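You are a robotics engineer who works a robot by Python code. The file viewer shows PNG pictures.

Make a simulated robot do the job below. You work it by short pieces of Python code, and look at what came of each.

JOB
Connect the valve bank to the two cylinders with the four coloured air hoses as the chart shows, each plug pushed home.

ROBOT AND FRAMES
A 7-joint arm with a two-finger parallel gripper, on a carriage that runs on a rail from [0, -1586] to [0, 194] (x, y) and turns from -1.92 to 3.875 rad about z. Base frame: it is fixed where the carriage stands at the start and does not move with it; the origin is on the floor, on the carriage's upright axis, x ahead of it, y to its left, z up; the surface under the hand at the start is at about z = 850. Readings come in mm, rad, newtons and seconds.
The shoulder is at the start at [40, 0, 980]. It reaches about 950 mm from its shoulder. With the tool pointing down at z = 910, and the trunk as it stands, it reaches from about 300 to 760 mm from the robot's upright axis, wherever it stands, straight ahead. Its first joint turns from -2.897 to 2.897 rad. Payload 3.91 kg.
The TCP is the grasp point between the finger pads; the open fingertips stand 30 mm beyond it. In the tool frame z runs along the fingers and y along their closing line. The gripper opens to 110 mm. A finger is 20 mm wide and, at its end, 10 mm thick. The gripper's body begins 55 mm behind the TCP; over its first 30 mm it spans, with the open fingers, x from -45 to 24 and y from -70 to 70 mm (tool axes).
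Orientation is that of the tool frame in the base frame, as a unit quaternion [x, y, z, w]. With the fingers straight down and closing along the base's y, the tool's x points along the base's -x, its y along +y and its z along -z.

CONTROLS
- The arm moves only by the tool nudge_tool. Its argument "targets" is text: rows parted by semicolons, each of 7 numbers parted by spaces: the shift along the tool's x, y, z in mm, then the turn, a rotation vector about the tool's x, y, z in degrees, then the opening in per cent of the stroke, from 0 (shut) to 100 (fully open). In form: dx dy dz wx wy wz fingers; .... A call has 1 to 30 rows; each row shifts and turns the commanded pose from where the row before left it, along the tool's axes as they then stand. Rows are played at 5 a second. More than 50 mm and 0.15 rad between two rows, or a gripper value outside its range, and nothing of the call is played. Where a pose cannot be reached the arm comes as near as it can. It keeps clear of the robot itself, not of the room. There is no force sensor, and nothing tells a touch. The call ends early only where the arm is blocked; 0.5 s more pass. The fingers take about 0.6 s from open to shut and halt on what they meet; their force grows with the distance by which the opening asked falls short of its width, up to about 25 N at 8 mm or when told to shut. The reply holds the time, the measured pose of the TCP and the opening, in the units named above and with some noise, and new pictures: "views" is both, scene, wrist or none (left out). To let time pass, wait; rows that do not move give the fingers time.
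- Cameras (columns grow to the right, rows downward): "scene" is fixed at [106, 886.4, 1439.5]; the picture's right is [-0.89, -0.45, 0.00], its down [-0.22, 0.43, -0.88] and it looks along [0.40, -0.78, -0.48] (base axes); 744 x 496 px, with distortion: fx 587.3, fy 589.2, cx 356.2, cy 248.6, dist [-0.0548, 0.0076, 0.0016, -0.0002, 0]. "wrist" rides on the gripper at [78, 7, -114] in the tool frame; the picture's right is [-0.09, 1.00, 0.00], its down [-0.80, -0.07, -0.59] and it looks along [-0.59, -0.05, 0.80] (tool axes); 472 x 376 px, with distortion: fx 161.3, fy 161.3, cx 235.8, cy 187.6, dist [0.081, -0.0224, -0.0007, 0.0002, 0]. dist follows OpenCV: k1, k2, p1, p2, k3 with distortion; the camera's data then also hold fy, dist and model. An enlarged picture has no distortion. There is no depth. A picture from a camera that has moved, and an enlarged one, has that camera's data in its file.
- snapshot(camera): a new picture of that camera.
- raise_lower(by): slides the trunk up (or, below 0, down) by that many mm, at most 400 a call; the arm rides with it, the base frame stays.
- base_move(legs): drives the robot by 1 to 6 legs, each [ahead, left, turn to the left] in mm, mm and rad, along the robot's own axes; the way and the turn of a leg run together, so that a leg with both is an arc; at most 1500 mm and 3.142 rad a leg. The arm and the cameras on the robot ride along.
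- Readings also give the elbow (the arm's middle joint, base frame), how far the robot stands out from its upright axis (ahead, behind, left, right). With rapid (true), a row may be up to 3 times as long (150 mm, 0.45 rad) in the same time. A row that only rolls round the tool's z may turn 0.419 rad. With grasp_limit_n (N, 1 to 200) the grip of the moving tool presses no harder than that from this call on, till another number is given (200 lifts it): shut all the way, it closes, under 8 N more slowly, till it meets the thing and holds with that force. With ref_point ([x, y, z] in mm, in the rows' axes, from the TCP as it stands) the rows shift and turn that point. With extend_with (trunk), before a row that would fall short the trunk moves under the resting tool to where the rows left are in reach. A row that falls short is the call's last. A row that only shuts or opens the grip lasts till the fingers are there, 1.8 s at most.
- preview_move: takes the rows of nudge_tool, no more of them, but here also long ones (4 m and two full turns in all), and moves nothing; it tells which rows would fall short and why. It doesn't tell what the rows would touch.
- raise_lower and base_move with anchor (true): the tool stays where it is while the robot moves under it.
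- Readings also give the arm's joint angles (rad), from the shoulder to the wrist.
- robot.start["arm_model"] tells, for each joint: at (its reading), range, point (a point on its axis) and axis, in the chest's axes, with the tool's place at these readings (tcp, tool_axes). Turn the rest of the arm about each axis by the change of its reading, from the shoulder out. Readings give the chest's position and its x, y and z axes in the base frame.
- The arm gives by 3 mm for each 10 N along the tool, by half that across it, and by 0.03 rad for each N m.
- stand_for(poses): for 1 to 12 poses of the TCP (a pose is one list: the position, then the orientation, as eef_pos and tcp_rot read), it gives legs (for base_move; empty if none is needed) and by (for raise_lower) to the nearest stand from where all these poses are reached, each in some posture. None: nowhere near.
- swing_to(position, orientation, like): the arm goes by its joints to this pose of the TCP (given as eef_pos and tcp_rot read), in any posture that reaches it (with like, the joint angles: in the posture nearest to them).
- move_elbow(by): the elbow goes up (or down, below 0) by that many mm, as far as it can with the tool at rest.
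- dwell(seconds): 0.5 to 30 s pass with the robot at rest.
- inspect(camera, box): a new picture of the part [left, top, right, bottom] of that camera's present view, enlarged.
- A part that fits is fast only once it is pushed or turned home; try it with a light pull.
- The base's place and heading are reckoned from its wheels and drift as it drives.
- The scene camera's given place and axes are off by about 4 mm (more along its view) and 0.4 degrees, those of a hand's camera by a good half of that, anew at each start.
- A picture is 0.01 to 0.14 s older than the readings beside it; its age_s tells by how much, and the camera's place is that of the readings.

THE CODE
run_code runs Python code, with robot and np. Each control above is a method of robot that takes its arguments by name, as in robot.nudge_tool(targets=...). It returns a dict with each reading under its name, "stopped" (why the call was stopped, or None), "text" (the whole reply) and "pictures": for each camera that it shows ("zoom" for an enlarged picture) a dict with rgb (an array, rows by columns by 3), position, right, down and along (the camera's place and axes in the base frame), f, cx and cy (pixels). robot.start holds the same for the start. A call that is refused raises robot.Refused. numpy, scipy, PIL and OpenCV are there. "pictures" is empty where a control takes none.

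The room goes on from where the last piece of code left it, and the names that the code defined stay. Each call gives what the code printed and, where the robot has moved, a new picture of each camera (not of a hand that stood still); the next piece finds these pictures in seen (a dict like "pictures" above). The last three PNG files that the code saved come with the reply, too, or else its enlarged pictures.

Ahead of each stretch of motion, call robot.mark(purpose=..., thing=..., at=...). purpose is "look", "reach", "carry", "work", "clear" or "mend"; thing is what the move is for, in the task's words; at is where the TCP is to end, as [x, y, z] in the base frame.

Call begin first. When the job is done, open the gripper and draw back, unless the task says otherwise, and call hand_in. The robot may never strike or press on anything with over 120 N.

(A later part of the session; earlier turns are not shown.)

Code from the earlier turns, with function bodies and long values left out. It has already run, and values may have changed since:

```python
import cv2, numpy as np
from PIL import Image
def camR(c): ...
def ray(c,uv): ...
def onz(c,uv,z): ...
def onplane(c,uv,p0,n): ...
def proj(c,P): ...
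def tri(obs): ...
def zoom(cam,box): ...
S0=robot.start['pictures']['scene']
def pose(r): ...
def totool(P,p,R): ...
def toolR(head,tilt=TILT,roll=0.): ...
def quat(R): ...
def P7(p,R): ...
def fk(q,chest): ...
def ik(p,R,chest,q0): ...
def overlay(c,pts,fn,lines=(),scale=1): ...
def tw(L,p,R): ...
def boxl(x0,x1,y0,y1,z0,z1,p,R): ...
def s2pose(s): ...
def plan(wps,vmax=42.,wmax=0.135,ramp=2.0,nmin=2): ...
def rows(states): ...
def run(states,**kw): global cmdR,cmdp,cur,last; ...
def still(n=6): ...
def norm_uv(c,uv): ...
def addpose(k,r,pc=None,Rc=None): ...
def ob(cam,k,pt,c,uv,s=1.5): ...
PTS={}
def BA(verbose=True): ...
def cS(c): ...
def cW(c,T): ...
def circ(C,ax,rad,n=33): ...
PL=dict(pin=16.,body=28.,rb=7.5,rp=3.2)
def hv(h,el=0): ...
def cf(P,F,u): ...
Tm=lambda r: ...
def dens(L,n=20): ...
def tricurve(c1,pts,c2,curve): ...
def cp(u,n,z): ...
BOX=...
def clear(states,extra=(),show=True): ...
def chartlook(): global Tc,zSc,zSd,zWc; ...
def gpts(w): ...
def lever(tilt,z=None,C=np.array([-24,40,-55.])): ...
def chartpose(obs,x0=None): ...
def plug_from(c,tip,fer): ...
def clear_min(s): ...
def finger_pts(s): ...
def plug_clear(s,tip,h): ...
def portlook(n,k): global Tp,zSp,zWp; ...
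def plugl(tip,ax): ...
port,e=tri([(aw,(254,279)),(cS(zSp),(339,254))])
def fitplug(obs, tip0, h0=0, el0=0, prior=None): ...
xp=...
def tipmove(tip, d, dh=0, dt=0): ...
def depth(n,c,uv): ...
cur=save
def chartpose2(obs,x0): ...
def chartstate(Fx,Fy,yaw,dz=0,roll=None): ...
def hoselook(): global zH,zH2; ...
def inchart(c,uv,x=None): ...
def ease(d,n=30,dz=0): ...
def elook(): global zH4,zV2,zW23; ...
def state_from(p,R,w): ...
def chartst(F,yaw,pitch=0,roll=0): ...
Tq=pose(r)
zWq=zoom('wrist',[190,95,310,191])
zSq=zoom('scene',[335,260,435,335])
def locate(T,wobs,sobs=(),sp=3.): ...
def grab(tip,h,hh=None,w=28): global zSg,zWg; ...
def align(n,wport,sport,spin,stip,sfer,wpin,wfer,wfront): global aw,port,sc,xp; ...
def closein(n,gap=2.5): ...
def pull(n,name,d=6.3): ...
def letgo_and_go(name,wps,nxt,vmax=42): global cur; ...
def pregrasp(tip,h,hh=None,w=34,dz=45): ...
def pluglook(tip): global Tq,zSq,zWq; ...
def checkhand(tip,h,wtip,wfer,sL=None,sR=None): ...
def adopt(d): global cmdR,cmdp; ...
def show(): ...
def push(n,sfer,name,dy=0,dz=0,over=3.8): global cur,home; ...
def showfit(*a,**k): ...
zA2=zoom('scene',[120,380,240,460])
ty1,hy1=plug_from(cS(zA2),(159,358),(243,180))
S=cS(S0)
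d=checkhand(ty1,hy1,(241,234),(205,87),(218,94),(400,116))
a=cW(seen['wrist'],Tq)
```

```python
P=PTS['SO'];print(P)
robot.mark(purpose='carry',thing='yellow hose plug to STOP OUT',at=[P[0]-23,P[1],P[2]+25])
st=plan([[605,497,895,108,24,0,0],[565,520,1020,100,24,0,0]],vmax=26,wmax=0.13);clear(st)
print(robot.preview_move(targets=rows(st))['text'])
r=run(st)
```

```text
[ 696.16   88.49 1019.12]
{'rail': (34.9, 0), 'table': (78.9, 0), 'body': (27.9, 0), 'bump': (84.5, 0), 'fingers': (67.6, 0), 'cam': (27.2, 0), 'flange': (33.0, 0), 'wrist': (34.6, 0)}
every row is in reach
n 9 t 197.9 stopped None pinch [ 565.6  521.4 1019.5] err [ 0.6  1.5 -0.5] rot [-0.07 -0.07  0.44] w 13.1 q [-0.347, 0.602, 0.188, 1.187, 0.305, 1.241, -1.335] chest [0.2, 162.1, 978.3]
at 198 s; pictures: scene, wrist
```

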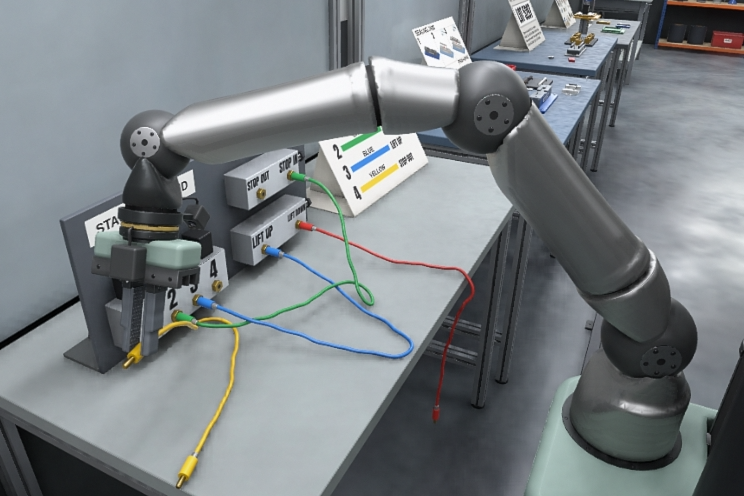

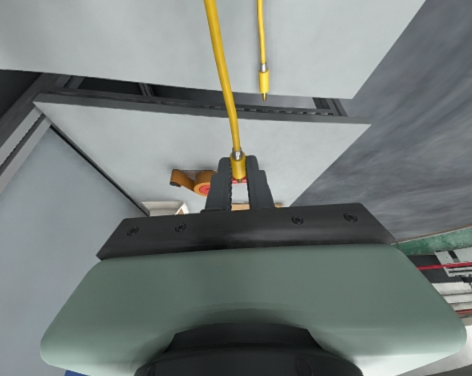

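```python
zy=zoom('scene',[160,285,280,365]);zy2=zoom('wrist',[180,0,320,112])
print(onz(cS(seen['scene']),(179,487),857),[onz(cS(seen['scene']),uv,854).round() for uv in [(237,335),(233,380),(200,450)]])
```

```text
[507.84 555.74 857.  ] [array([631., 278., 854.]), array([569., 369., 854.]), array([525., 497., 854.])]
at 198 s; pictures: 366_zoom.png, 367_zoom.png
```

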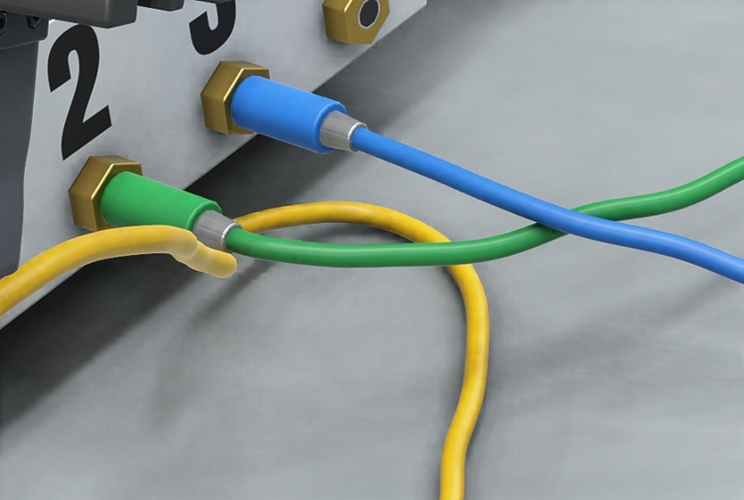

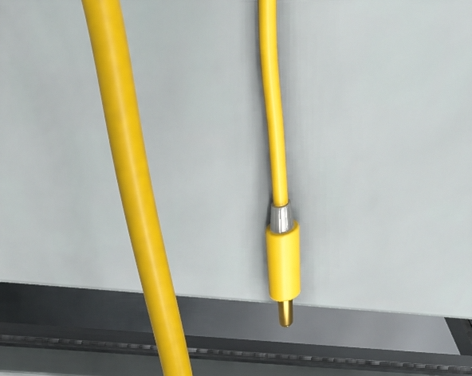

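```python
st=plan([[445,500,1110,112,24,0,0]],vmax=24,wmax=0.1);clear(st)
print(robot.preview_move(targets=rows(st))['text'])
r=run(st)
```

```text
{'rail': (126.7, 0), 'table': (238.9, 0), 'body': (130.5, 0), 'bump': (177.7, 0), 'fingers': (158.9, 0), 'cam': (148.9, 0), 'flange': (142.3, 0), 'wrist': (156.3, 0)}
every row is in reach
n 9 t 200.0 stopped None pinch [ 445.5  502.  1110.3] err [0.3 2.1 0.4] rot [-0.14 -0.36 -0.06] w 13.1 q [-0.354, 0.295, 0.223, 1.414, 0.349, 1.37, -1.445] chest [-0.1, 161.9, 979.5]
at 200 s; pictures: scene, wrist
```

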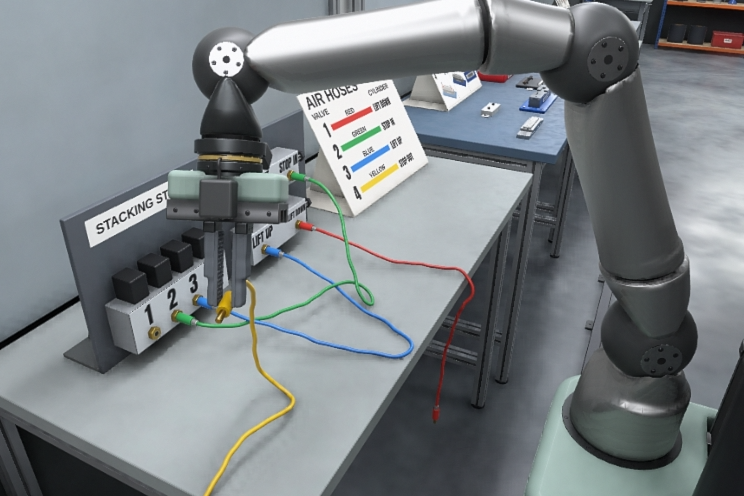

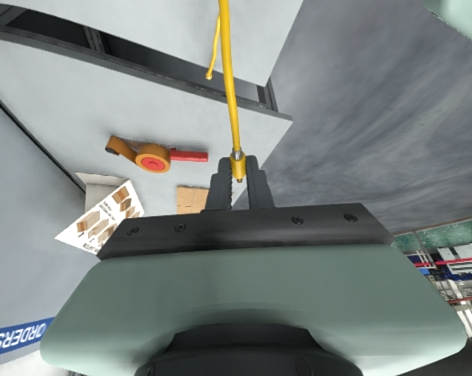

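```python
st=plan([[500,260,1185,62,24,0,0],[560,-60,1215,12,24,0,0]],vmax=36,wmax=0.13);clear(st)
print(robot.preview_move(targets=rows(st))['text'])
r=run(st)
```

```text
{'rail': (244.3, 1), 'table': (328.9, 0), 'body': (251.6, 0), 'bump': (269.7, 18), 'fingers': (201.6, 15), 'cam': (260.2, 0), 'flange': (269.7, 0), 'wrist': (289.3, 0)}
every row is in reach
n 19 t 206.1 stopped None pinch [ 560.5  -58.1 1218. ] err [0.4 1.9 3. ] rot [-0.17 -0.29  0.52] w 13.1 q [0.286, 0.291, -0.319, 1.127, 0.389, 1.435, -0.789] chest [-0.0, 162.0, 979.5]
at 206 s; pictures: scene, wrist
```

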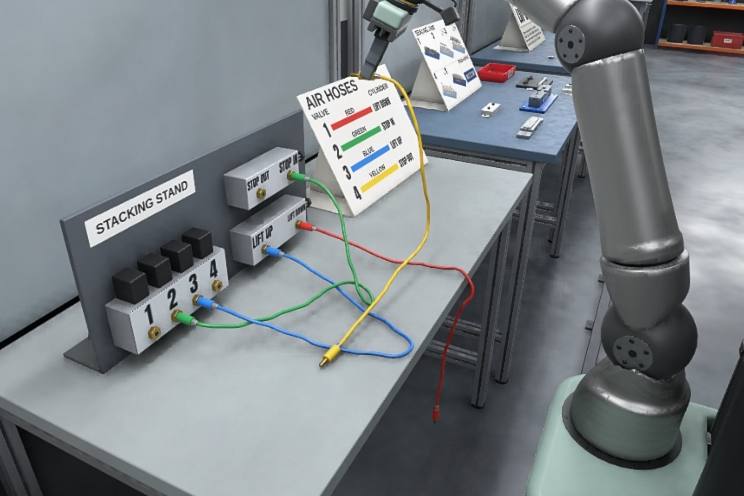

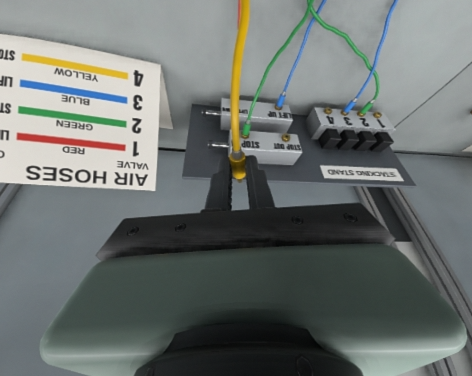

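```python
pre=[P[0]-32.5-15,P[1]-1.5,P[2]-0.8,0,23.5,0,0]
st=plan([[595,60,1170,6,24,0,0],[635,86,1065,1,23.5,0,0],pre],vmax=26,wmax=0.12);clear(st)
r=run(st);portlook('SO',0)
```

```text
{'rail': (76.2, 13), 'table': (234.5, 13), 'body': (89.1, 13), 'bump': (67.9, 13), 'fingers': (34.7, 13), 'cam': (162.3, 13), 'flange': (113.4, 13), 'wrist': (144.4, 13)}
n 14 t 210.9 stopped None pinch [ 649.1   89.2 1020.9] err [0.4 2.2 2.6] rot [-0.09 -0.04  0.45] w 13.1 q [-0.065, 0.379, -0.276, 1.546, 0.23, 0.836, -0.298] chest [-0.0, 161.9, 979.0]
at 211 s; pictures: scene, wrist, 375_zoom.png, 376_zoom.png
```

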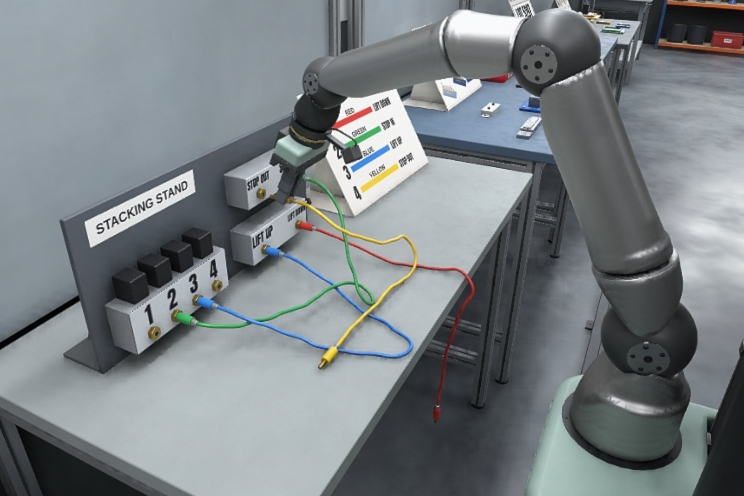

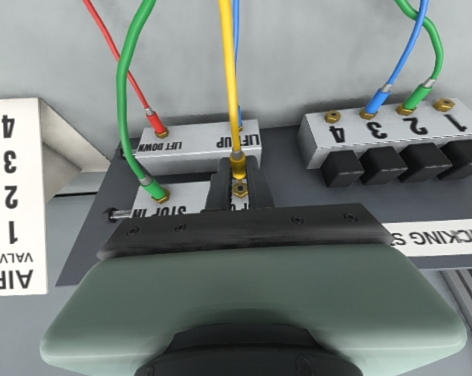

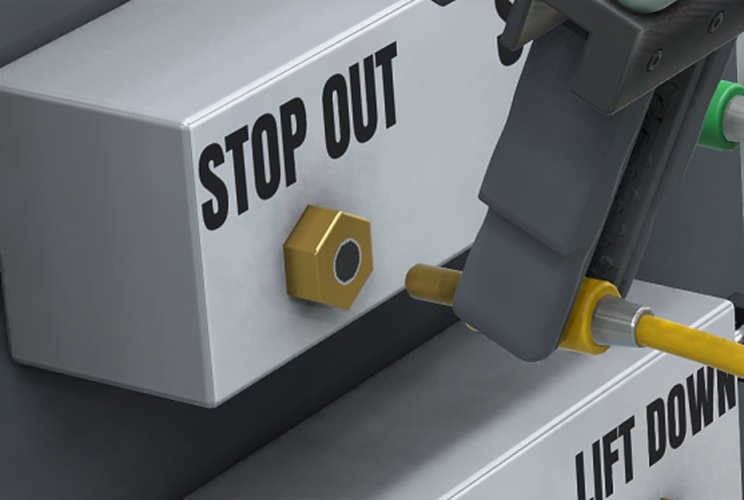

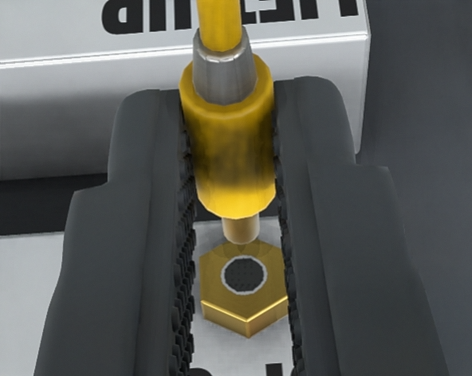

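```python
align('SO',(243,274),(347,262),[(422,264),(460,271),(416,298),(450,305)],(406,280),(644,327),[(222,226),(259,226)],(219,39),(238,218))
if np.abs((port-xp[:3])[1:]).max()<4: closein('SO')
```

```text
port [ 696.87   87.67 1017.82] [array([-0. ,  1.5]), array([0.6, 1.4])] [ 696.16   88.49 1019.12]
tip [ 681.71   88.22 1017.74] head,el [ 0.13 -0.73] res [-0.4  0.4 -0.2 -0.2  0.1 -0.8 -0.3 -0.3  0.1  0.3  0.1  1.2  0.1  0.2  0.1 -0.1]
port-tip [15.16 -0.55  0.08]
[ 661.3    86.49 1018.05   -0.09   24.12    0.      0.  ]
{'rail': (66.4, 4), 'table': (233.7, 4), 'body': (80.0, 4), 'bump': (60.7, 4), 'fingers': (22.1, 4), 'cam': (153.6, 4), 'flange': (107.3, 4), 'wrist': (136.3, 4)}
n 5 t 212.3 stopped None pinch [ 662.2   88.2 1020.5] err [0.8 1.7 2.4] rot [-0.16 -0.37  0.29] w 13.1 q [-0.059, 0.405, -0.274, 1.513, 0.237, 0.827, -0.295] chest [-0.0, 161.9, 979.0]
at 212 s; pictures: scene, wrist, 379_zoom.png, 380_zoom.png
```

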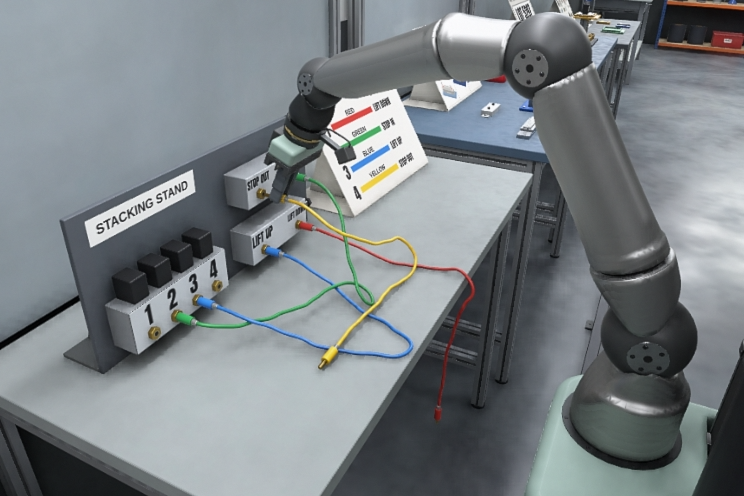

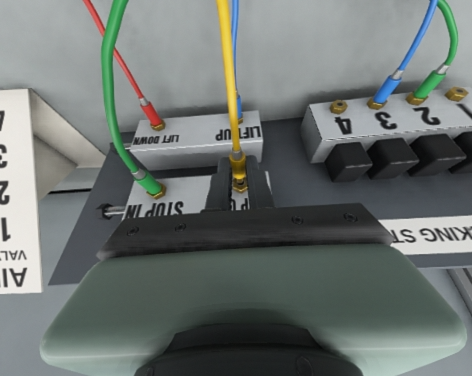

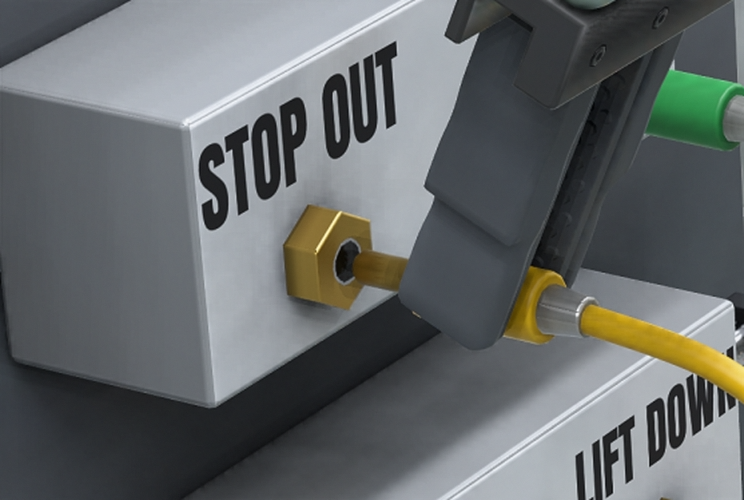

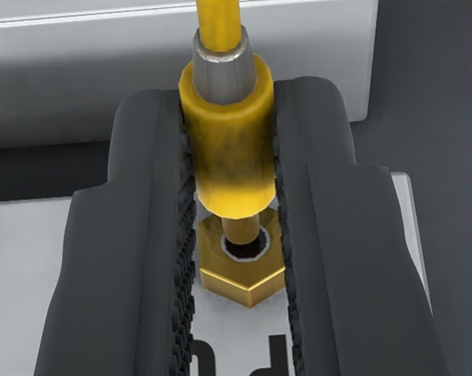

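```python
push('SO',(587,316),'yellow hose plug into STOP OUT',0.7,0.3)
```

```text
ferrule end from port face -55.37 off axis 0.67
travel 23.16506535546969
{'rail': (50.6, 7), 'table': (234.0, 7), 'body': (65.4, 7), 'bump': (50.7, 7), 'fingers': (-1.1, 7), 'cam': (139.9, 7), 'flange': (91.5, 7), 'wrist': (122.1, 7)}
n 9 t 214.2 stopped None pinch [ 681.    89.2 1021.4] err [-3.3  2.   3.1] rot [-0.05  0.47  0.32] w 13.1 q [-0.051, 0.466, -0.269, 1.415, 0.241, 0.88, -0.283] chest [-0.9, 161.3, 981.4]
at 214 s; pictures: scene, wrist, 383_zoom.png, 384_zoom.png
```

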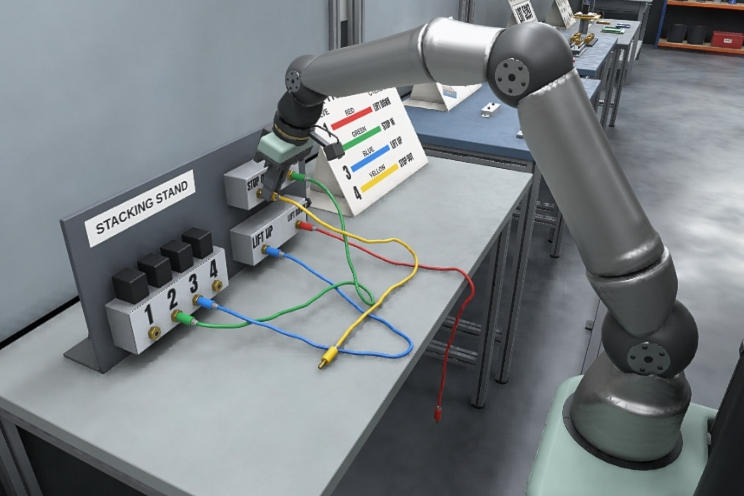

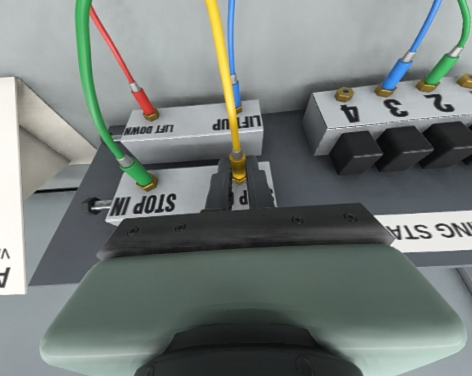

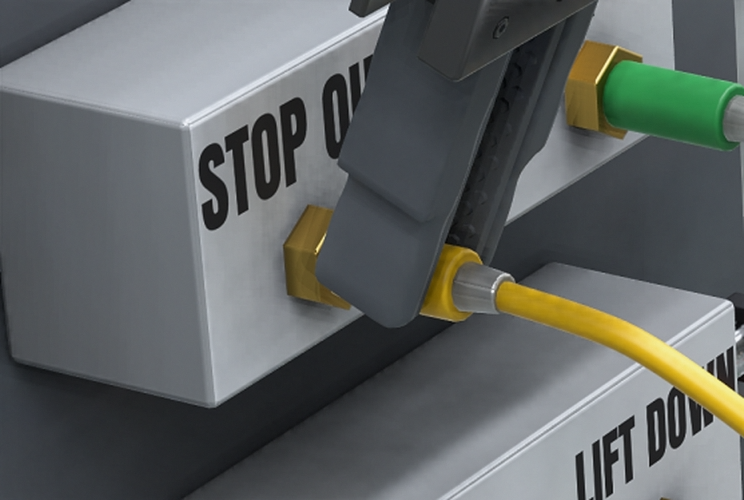

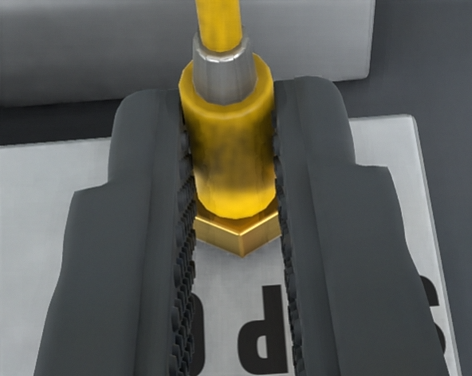

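```python
depth('SO',zSp,(504,294))
pull('SO','yellow hose plug at STOP OUT')
zy=zoom('scene',[295,320,385,382])
```

```text
ferrule end from port face -36.31 off axis 0.01
n 4 t 215.1 stopped None pinch [ 680.9   89.1 1021. ] err [2.6 2.  2.6] rot [-0.25 -0.37  0.16] w 13.1 q [-0.054, 0.454, -0.269, 1.436, 0.241, 0.853, -0.284] chest [0.3, 161.0, 979.6]
at 215 s; pictures: scene, wrist, 387_zoom.png, 388_zoom.png, 389_zoom.png
```

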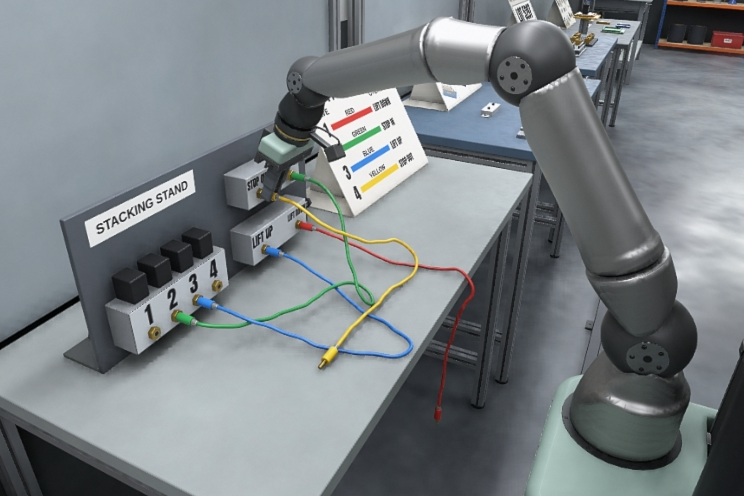

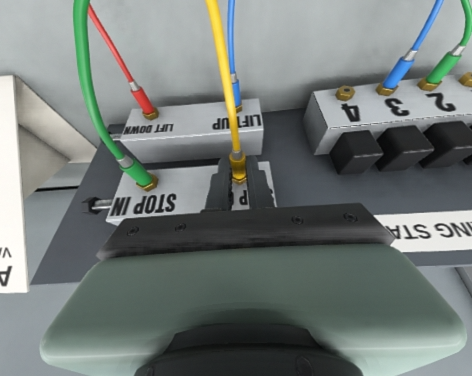

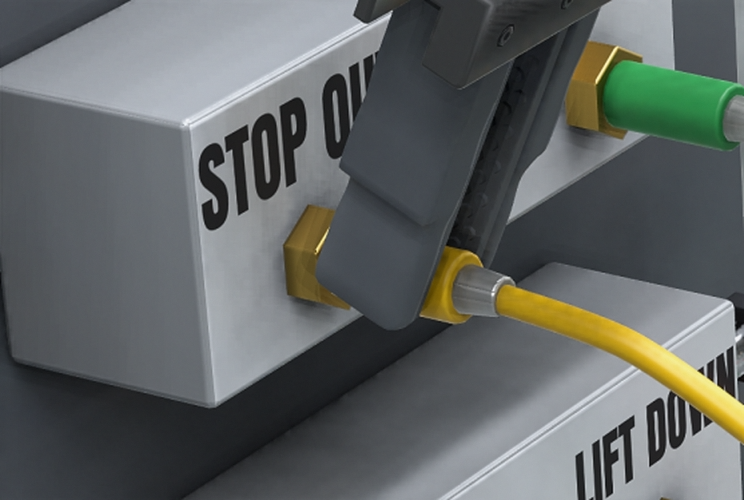

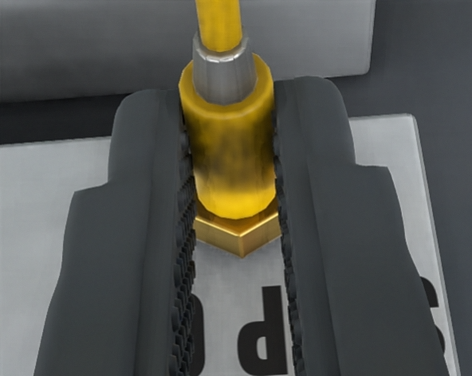

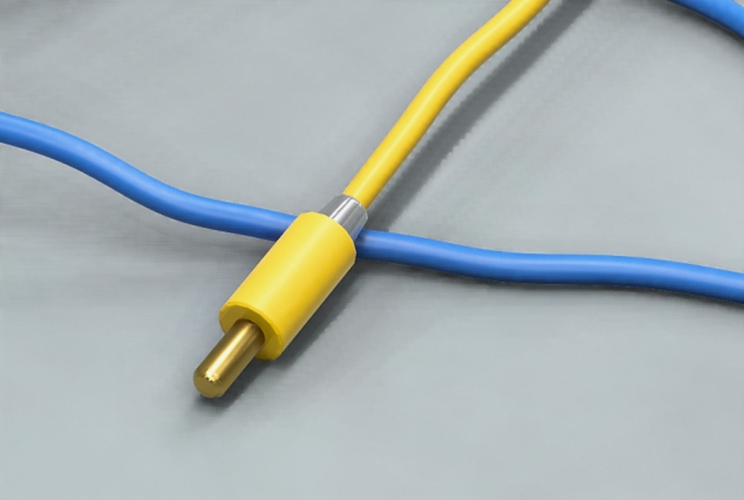

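```python
adopt([0.3,1.5,1.5])
P=PTS['SO'];BOX.append((640,696,P[1]-8,P[1]+8,P[2]-8,P[2]+8))
a=onz(cS(zy),(208,385),855.5);b=onz(cS(zy),(351,204),861);hy=np.degrees(np.arctan2(*(a-b)[1::-1]));print(a,b,np.linalg.norm(a-b),hy)
ty=a.copy();ty[2]=857.1
letgo_and_go('yellow hose plug at STOP OUT',[[655,94,1060,2,24,0,27],[560,220,1040,48,24,0,30],pregrasp(ty,hy,dz=50)],'yellow hose plug')
pluglook(ty)
```

```text
[468.29 287.75 855.5 ] [467.07 233.65 861.  ] 54.38635197362216 88.70813073373522
n 2 t 215.7 stopped None pinch [ 681.    89.2 1021.1] err [0.1 0.6 1.1] rot [-0.25 -0.48  0.16] w 27.0 q [-0.054, 0.454, -0.269, 1.438, 0.241, 0.85, -0.284] chest [0.0, 161.1, 979.6]
{'rail': (63.9, 0), 'table': (122.8, 14), 'body': (78.6, 0), 'bump': (63.7, 0), 'fingers': (4.8, 0), 'cam': (121.5, 0), 'flange': (104.2, 0), 'wrist': (135.4, 0)}
n 15 t 219.0 stopped None pinch [467.6 248.2 907.8] err [0.1 1.  0.7] rot [ 0.   -0.19 -0.16] w 33.7 q [0.089, 0.262, 0.08, 2.054, 0.524, 0.888, -1.904] chest [-0.1, 161.0, 979.6]
at 219 s; pictures: scene, wrist, 394_zoom.png, 395_zoom.png
```

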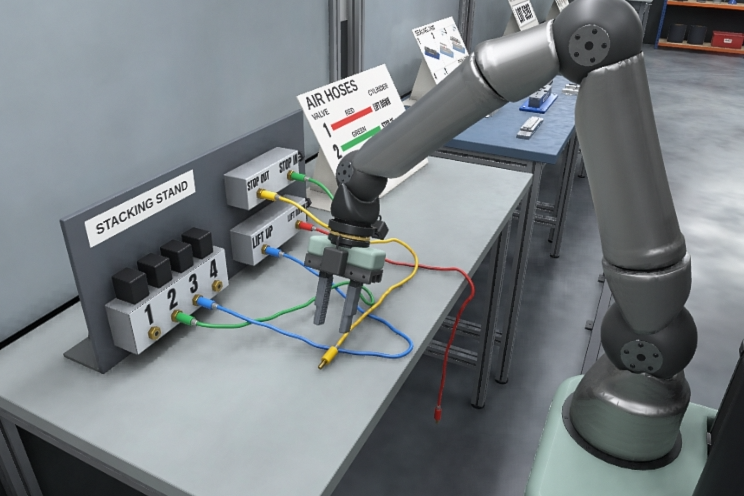

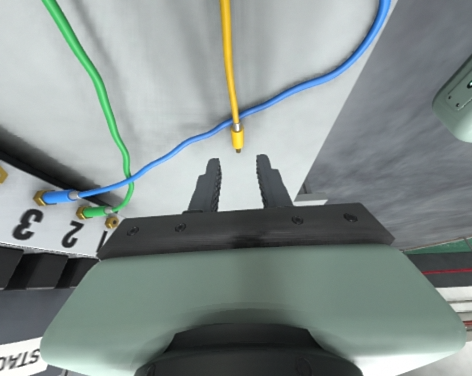

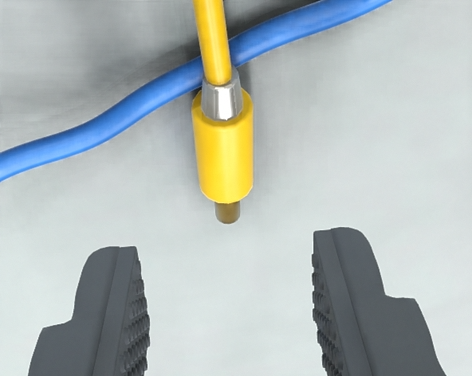

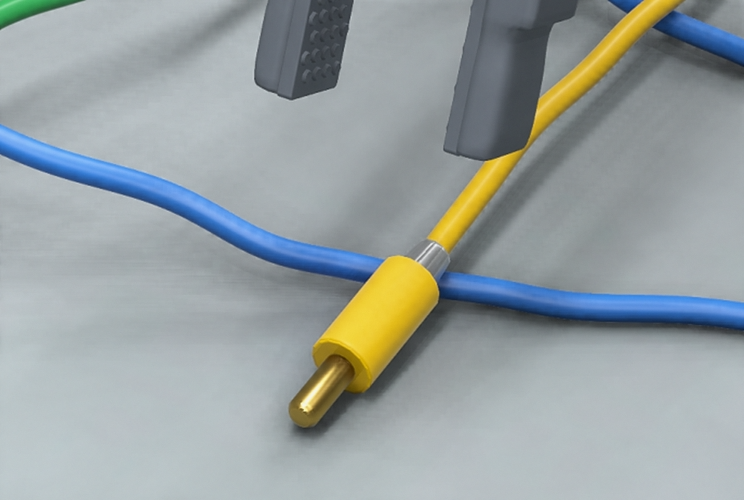

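```python
print(cur, ty, hy)
print(BOX, PL)
Image.fromarray(zWq['rgb']).save('/tmp/a.png');Image.fromarray(zSq['rgb']).save('/tmp/b.png')
S=robot.snapshot(camera='scene')['pictures']['scene'];Image.fromarray(S['rgb']).resize((1488,992),Image.LANCZOS).save('/tmp/c.png')
```

```text
[467.37 247.26 907.1   88.71  24.     0.    34.  ] [468.29 287.75 857.1 ] 88.70813073373522
[(704, 770, 198, 420, 885, 960), (710, 770, 205, 412, 960, 1008), (704, 770, -64, 127, 885, 951), (704, 770, -45, 126, 999, 1062), (715, 755, -90, -60, 900, 936), (715, 755, -70, -40, 1012, 1048), (753, 845, -152, 447, 850, 1108), (696, 705, np.float64(371.70686043198526), np.float64(393.70686043198526), np.float64(893.1018395460005), np.float64(915.1018395460005)), (696, 705, np.float64(321.7120849312486), np.float64(343.7120849312486), np.float64(893.1091774121597), np.float64(915.1091774121597)), (696, 705, np.float64(271.70361165887647), np.float64(293.70361165887647), np.float64(893.1156598543898), np.float64(915.1156598543898)), (696, 705, np.float64(221.68317684249342), np.float64(243.68317684249342), np.float64(893.0920958900485), np.float64(915.0920958900485)), (696, 705, np.float64(77.15056940134434), np.float64(99.15056940134434), np.float64(893.1696968904616), np.float64(915.1696968904616)), (696, 705, np.float64(-41.73529526735811), np.float64(-19.73529526735811), np.float64(893.1505461173338), np.float64(915.1505461173338)), (696, 705, np.float64(77.49012716643928), np.float64(99.49012716643928), np.float64(1008.1216680899255), np.float64(1030.1216680899256)), (696, 705, np.float64(-21.710709094167942), np.float64(0.28929090583205763), np.float64(1008.1193553574259), np.float64(1030.1193553574258)), (640, 696, np.float64(324.7120849312486), np.float64(340.7120849312486), np.float64(896.1091774121597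), np.float64(912.1091774121597)), (640, 696, np.float64(274.70361165887647), np.float64(290.70361165887647), np.float64(896.1156598543898), np.float64(912.1156598543898)), (640, 696, np.float64(80.15056940134434), np.float64(96.15056940134434), np.float64(896.1696968904616), np.float64(912.1696968904616)), (640, 696, np.float64(-38.73529526735811), np.float64(-22.73529526735811), np.float64(896.1505461173338), np.float64(912.1505461173338)), (640, 696, np.float64(-18.710709094167942), np.float64(-2.7107090941679424), np.float64(1011.1193553574259), np.float64(1027.1193553574258)), (640, 696, np.float64(80.49012716643928), np.float64(96.49012716643928), np.float64(1011.1216680899255), np.float64(1027.1216680899256))] {'pin': 16.0, 'body': 27.0, 'rb': 7.05, 'rp': 3.4}
at 219 s; pictures: a.png, b.png, c.png
```

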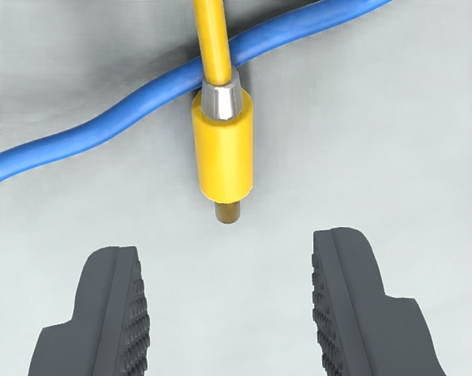

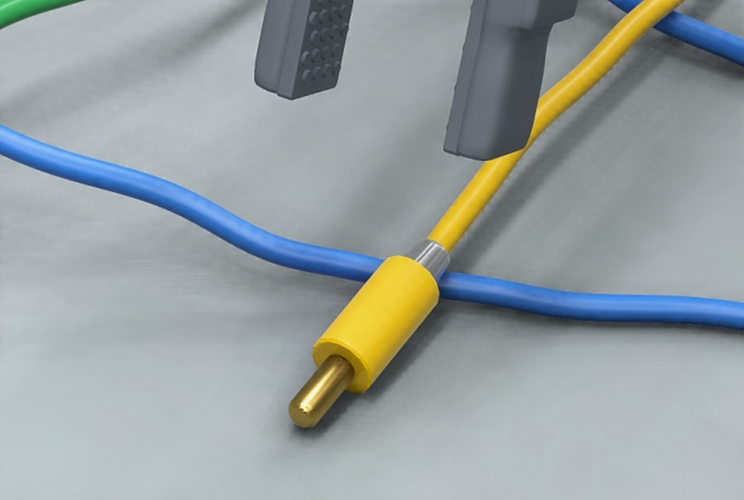

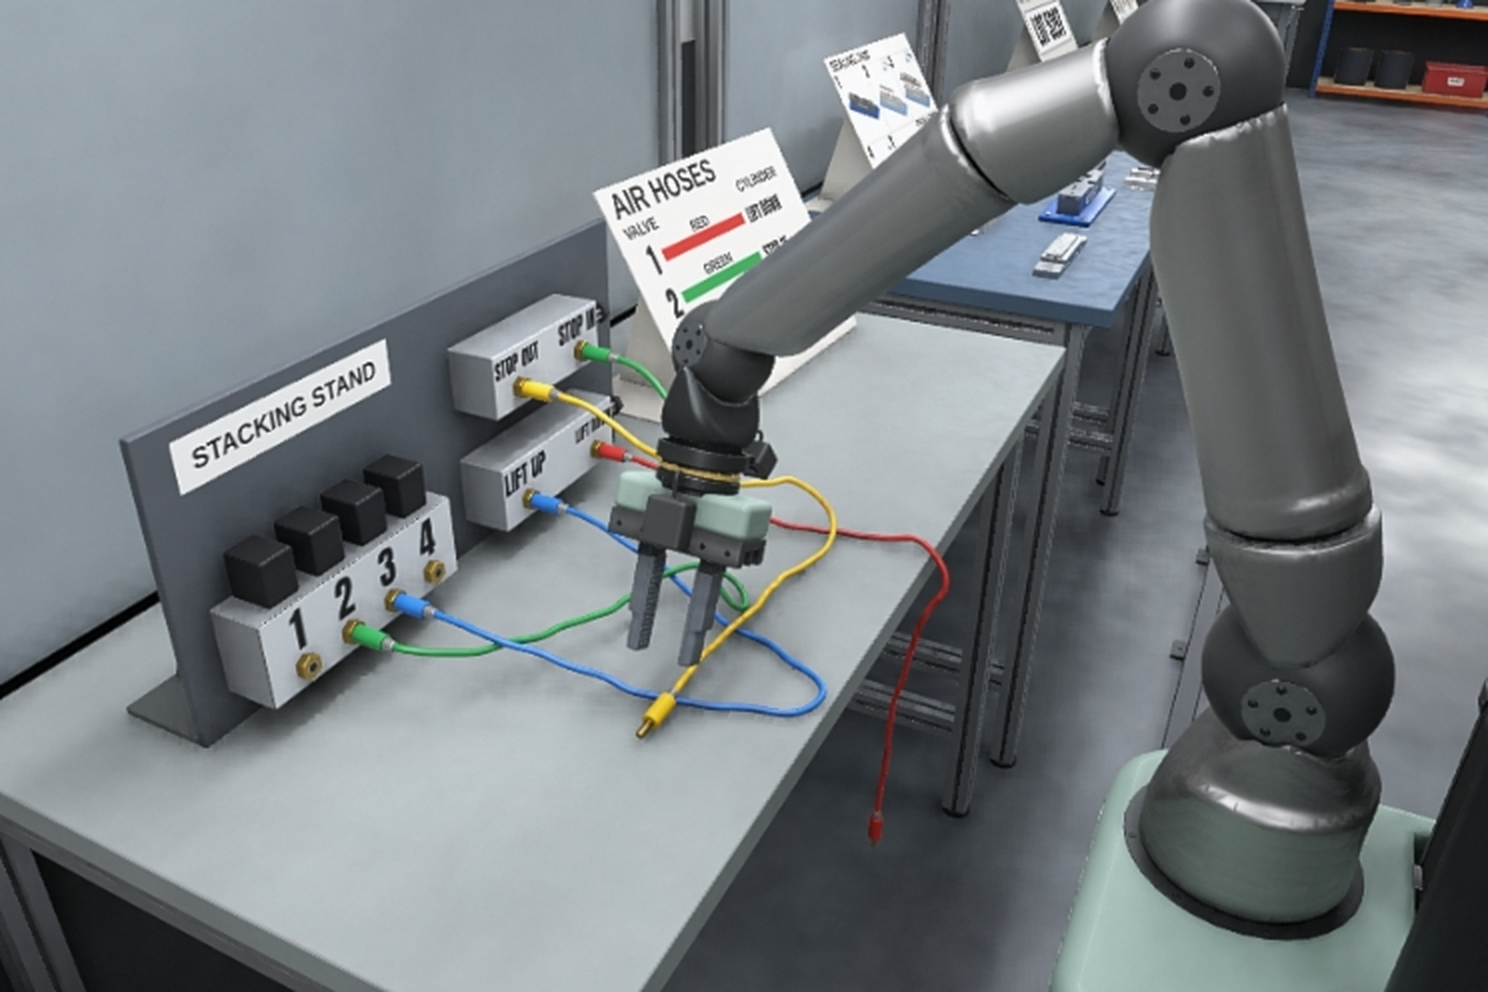

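```python
aw=cW(zWq,Tq);sc=cS(zSq)
a,e=tri([(aw,(227,213)),(sc,(301,412))]);b,e2=tri([(aw,(220,77)),(sc,(436,250))])
print(a,e,b,e2,np.linalg.norm(a-b))
obs=[(aw,'pin',(215,210)),(aw,'pin',(240,210)),(aw,'body',(193,135)),(aw,'body',(254,135)),(aw,'body',(199,188)),(aw,'body',(252,188)),(aw,'tip',(227,224)),(aw,'fer',(220,77)),
(sc,'tip',(296,426)),(sc,'fer',(436,250)),(sc,'body',(350,299)),(sc,'body',(406,344)),(sc,'pin',(310,377)),(sc,'pin',(338,398))]
xy=fitplug(obs,ty,hy,-7)
for uv in [(190,80),(255,41),(150,103),(300,24)]:
    print(onz(aw,uv,853))
for uv in [(380,268),(450,285),(520,296),(300,254)]:
    print(onz(sc,uv,853))
im=overlay(sc,[],'/tmp/b.png',plugl(xy[:3],hv(*xy[3:])));im=overlay(aw,[],'/tmp/a.png',plugl(xy[:3],hv(*xy[3:])))
print([ (proj(sc,Tq[0]+Tq[1]@np.array(p))).round(1) for p in [(-10,-17,30),(-10,17,30)]])
```

```text
[469.08 286.21 854.98] [array([-1.2,  0.7]), array([1.7, 0.7])] [465.85 235.26 862.2 ] [array([ 0., -0.]), array([-0., -0.])] 51.55885718374047
tip [468.82 288.52 854.75] head,el [86.73 -8.18] res [-0.4  0.9  0.7  1.4  0.2 -0.8  1.1 -0.1  0.3  0.2  0.8  0.  -0.1  0.2  2.   1.9  1.4  0.2 -1.  -0.1]
[473.2  242.49 853.  ]
[457.63 234.26 853.  ]
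[483.51 247.67 853.  ]
[447.7  231.39 853.  ]
[479.25 235.84 853.  ]
[463.23 234.06 853.  ]
[448.31 230.53 853.  ]
[496.83 239.51 853.  ]
[array([293.8, 105.5]), array([438.7, 154.1])]
at 219 s; pictures: b.png, a.png
```

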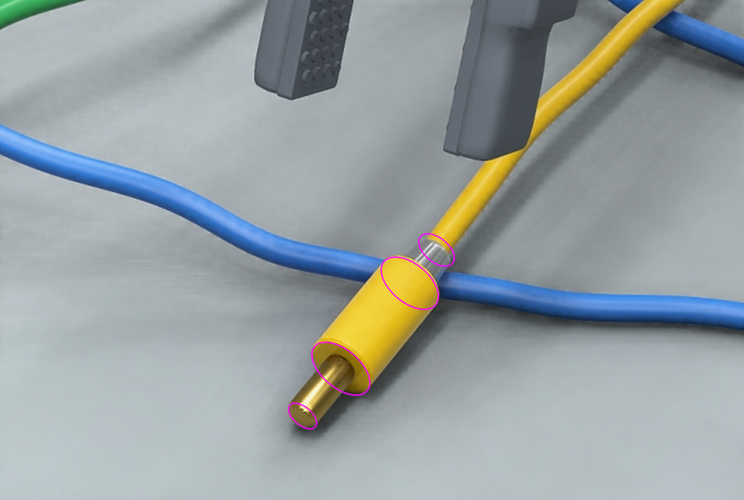

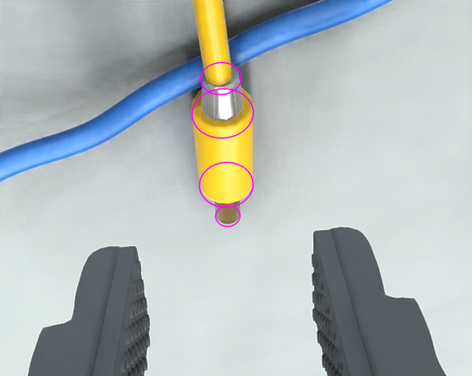

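```python
g=xy[:3]-hv(*xy[3:])*32.5;print(g)
robot.mark(purpose='reach',thing='loose plug of the yellow hose',at=list(s2pose(np.r_[g,86.8,16,0,25])[0]))
st=plan([[g[0],g[1]-1,g[2]+20,86.8,17.5,0,28],[g[0],g[1],g[2]-0.7,86.8,16,0,25]],vmax=20,wmax=0.08);clear(st);run(st)
s=cur.copy();s[6]=0;run([s])
uv=proj(cS(S0),g);zWg=zoom('wrist',[200,132,278,205]);zSg=zoom('scene',[uv[0]-45,uv[1]-35,uv[0]+45,uv[1]+25])
```

```text
[466.99 256.4  859.38]
{'rail': (120.8, 4), 'table': (81.1, 4), 'body': (131.8, 4), 'bump': (154.7, 4), 'fingers': (143.3, 1), 'cam': (158.0, 0), 'flange': (152.4, 0), 'wrist': (154.0, 0)}
n 5 t 220.6 stopped None pinch [467.6 254.9 857.9] err [ 0.6 -1.4 -0.8] rot [-0.31 -0.12  0.07] w 25.1 q [-0.017, 0.326, 0.065, 2.093, 0.387, 0.719, -1.73] chest [0.0, 161.0, 979.6]
n 1 t 221.2 stopped None pinch [467.5 254.9 857.9] err [ 0.5 -1.4 -0.8] rot [-0.31 -0.12  0.07] w 13.3 q [-0.017, 0.326, 0.065, 2.093, 0.387, 0.719, -1.73] chest [0.0, 161.0, 979.6]
at 221 s; pictures: scene, wrist, 400_zoom.png, 401_zoom.png
```

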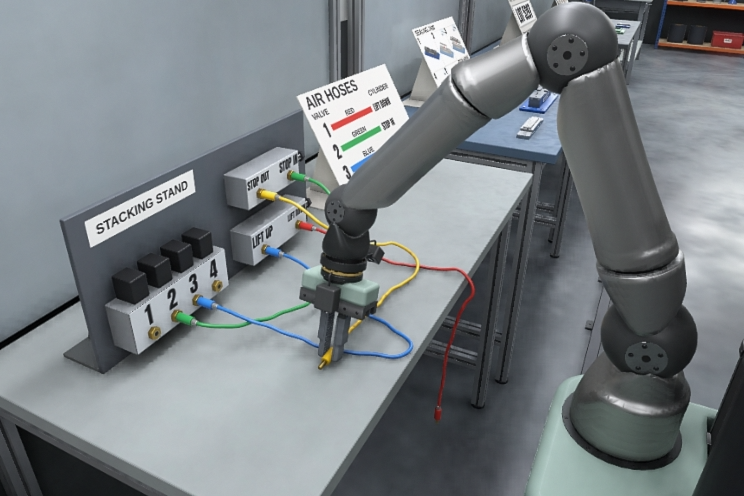

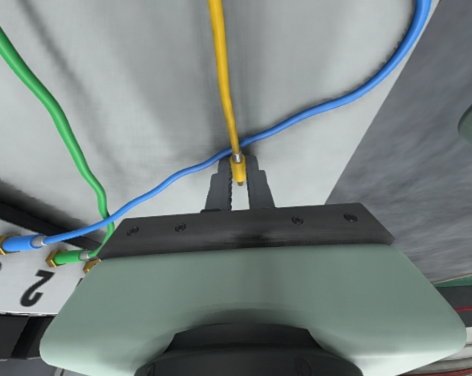

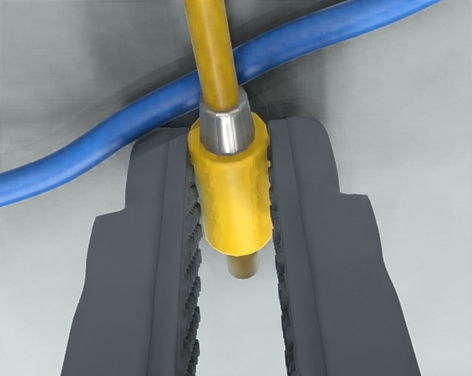

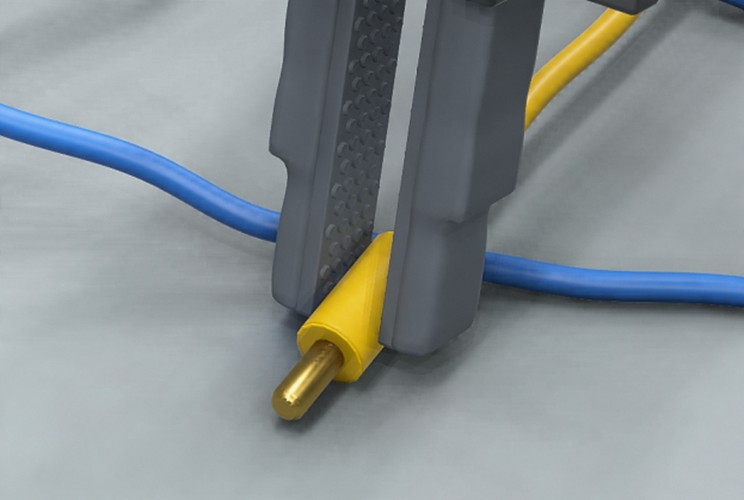

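```python
P=PTS['V4'];pre=[P[0]-47.5,P[1],P[2]+0.5,0,23.5,0,0]
robot.mark(purpose='carry',thing='yellow hose plug to valve 4',at=list(s2pose(np.array(pre))[0]))
st=plan([[472,258,895,80,18,0,0],[530,250,935,42,22,0,0],[610,234,915,5,23.5,0,0],pre],vmax=36,wmax=0.13);clear(st)
pv=robot.preview_move(targets=rows(st))['text'];print(len(st),pv[:300])
if 'every row' in pv:
    run(st);portlook('V4',0)
```

```text
{'rail': (69.6, 14), 'table': (89.3, 0), 'body': (75.5, 14), 'bump': (50.7, 14), 'fingers': (25.1, 13), 'cam': (139.5, 14), 'flange': (77.1, 14), 'wrist': (111.9, 14)}
15 every row is in reach
n 15 t 224.6 stopped None pinch [649.  231.4 906.1] err [ 0.  -1.2  1.5] rot [-0.25 -0.27  0.07] w 13.3 q [-0.408, 0.504, -0.365, 1.719, 0.232, 0.543, -0.049] chest [0.7, 161.4, 979.8]
at 225 s; pictures: scene, wrist, 405_zoom.png, 406_zoom.png
```

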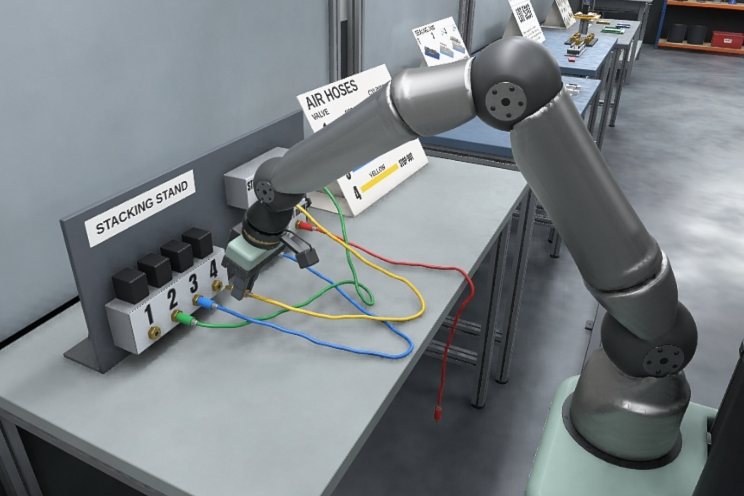

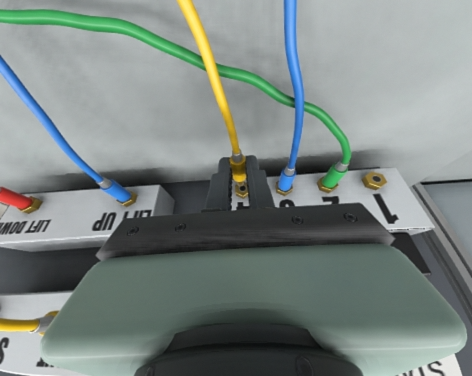

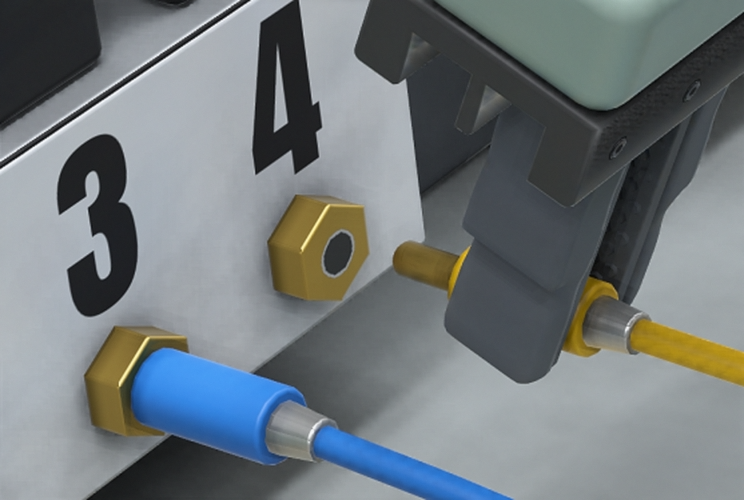

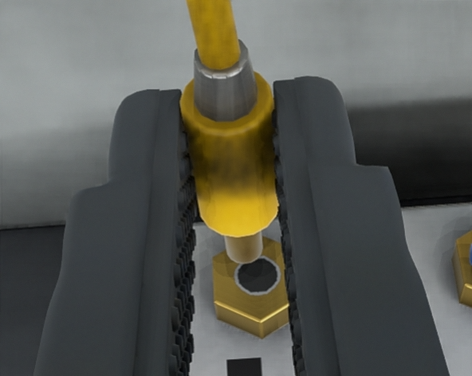

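```python
align('V4',(257,276),(338,253.5),[(418,242.5),(445,251),(413,279),(438,287)],(392,258),(637,335),[(225,247),(262,245)],(220,54),(240,237))
overlay(sc,[port],'/tmp/b.png',plugl(xp[:3],hv(*xp[3:])));overlay(aw,[port],'/tmp/a.png',plugl(xp[:3],hv(*xp[3:])),scale=2);None
```

```text
port [695.19 234.31 904.96] [array([ 0. , -0.2]), array([-0.1, -0.2])] [696.36 232.68 904.09]
tip [682.88 232.34 907.15] head,el [0.24 1.55] res [-0.6 -0.3 -0.5 -0.7  0.3 -0.5 -0.5  0.1 -0.1  0.3 -0.1  0.5  0.1  0.4  0.1  0.2]
port-tip [12.3   1.97 -2.19]
at 225 s; pictures: b.png, a.png
```

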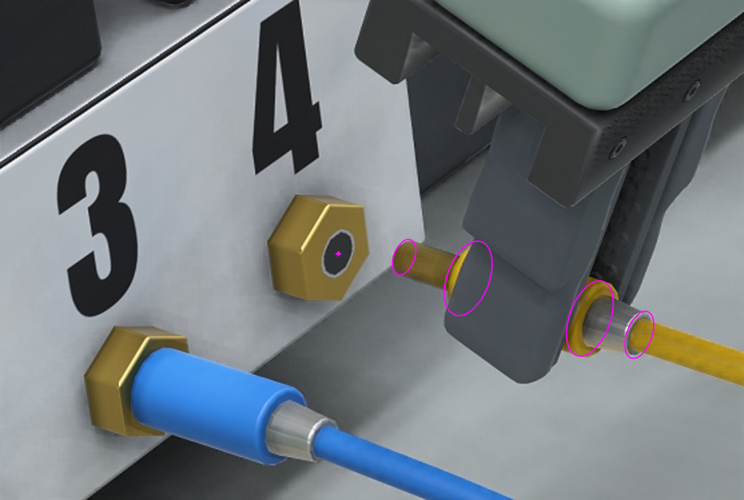

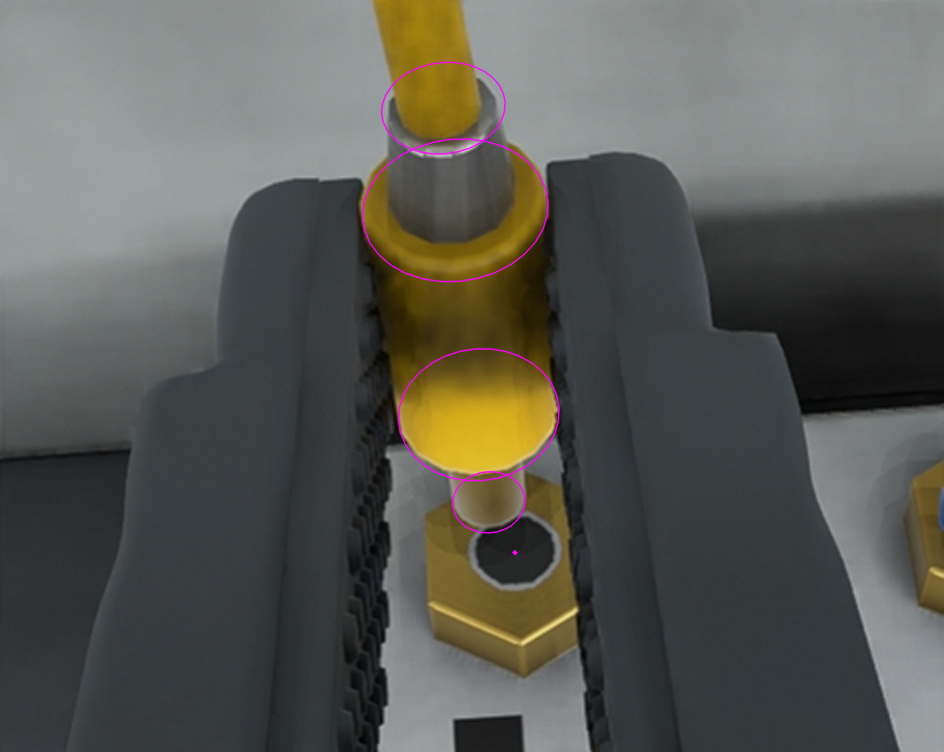

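```python
closein('V4')
```

```text
[658.64 234.75 903.18  -0.17  22.18   0.     0.  ]
{'rail': (57.6, 3), 'table': (120.5, 3), 'body': (63.3, 3), 'bump': (38.7, 3), 'fingers': (21.4, 3), 'cam': (130.7, 3), 'flange': (65.1, 3), 'wrist': (100.1, 3)}
n 4 t 225.7 stopped None pinch [658.8 233.6 904.5] err [-0.1 -1.1  1.2] rot [-0.25 -0.55  0.24] w 13.3 q [-0.4, 0.536, -0.36, 1.667, 0.234, 0.583, -0.047] chest [0.8, 161.4, 979.8]
at 226 s; pictures: scene, wrist, 409_zoom.png, 410_zoom.png
```

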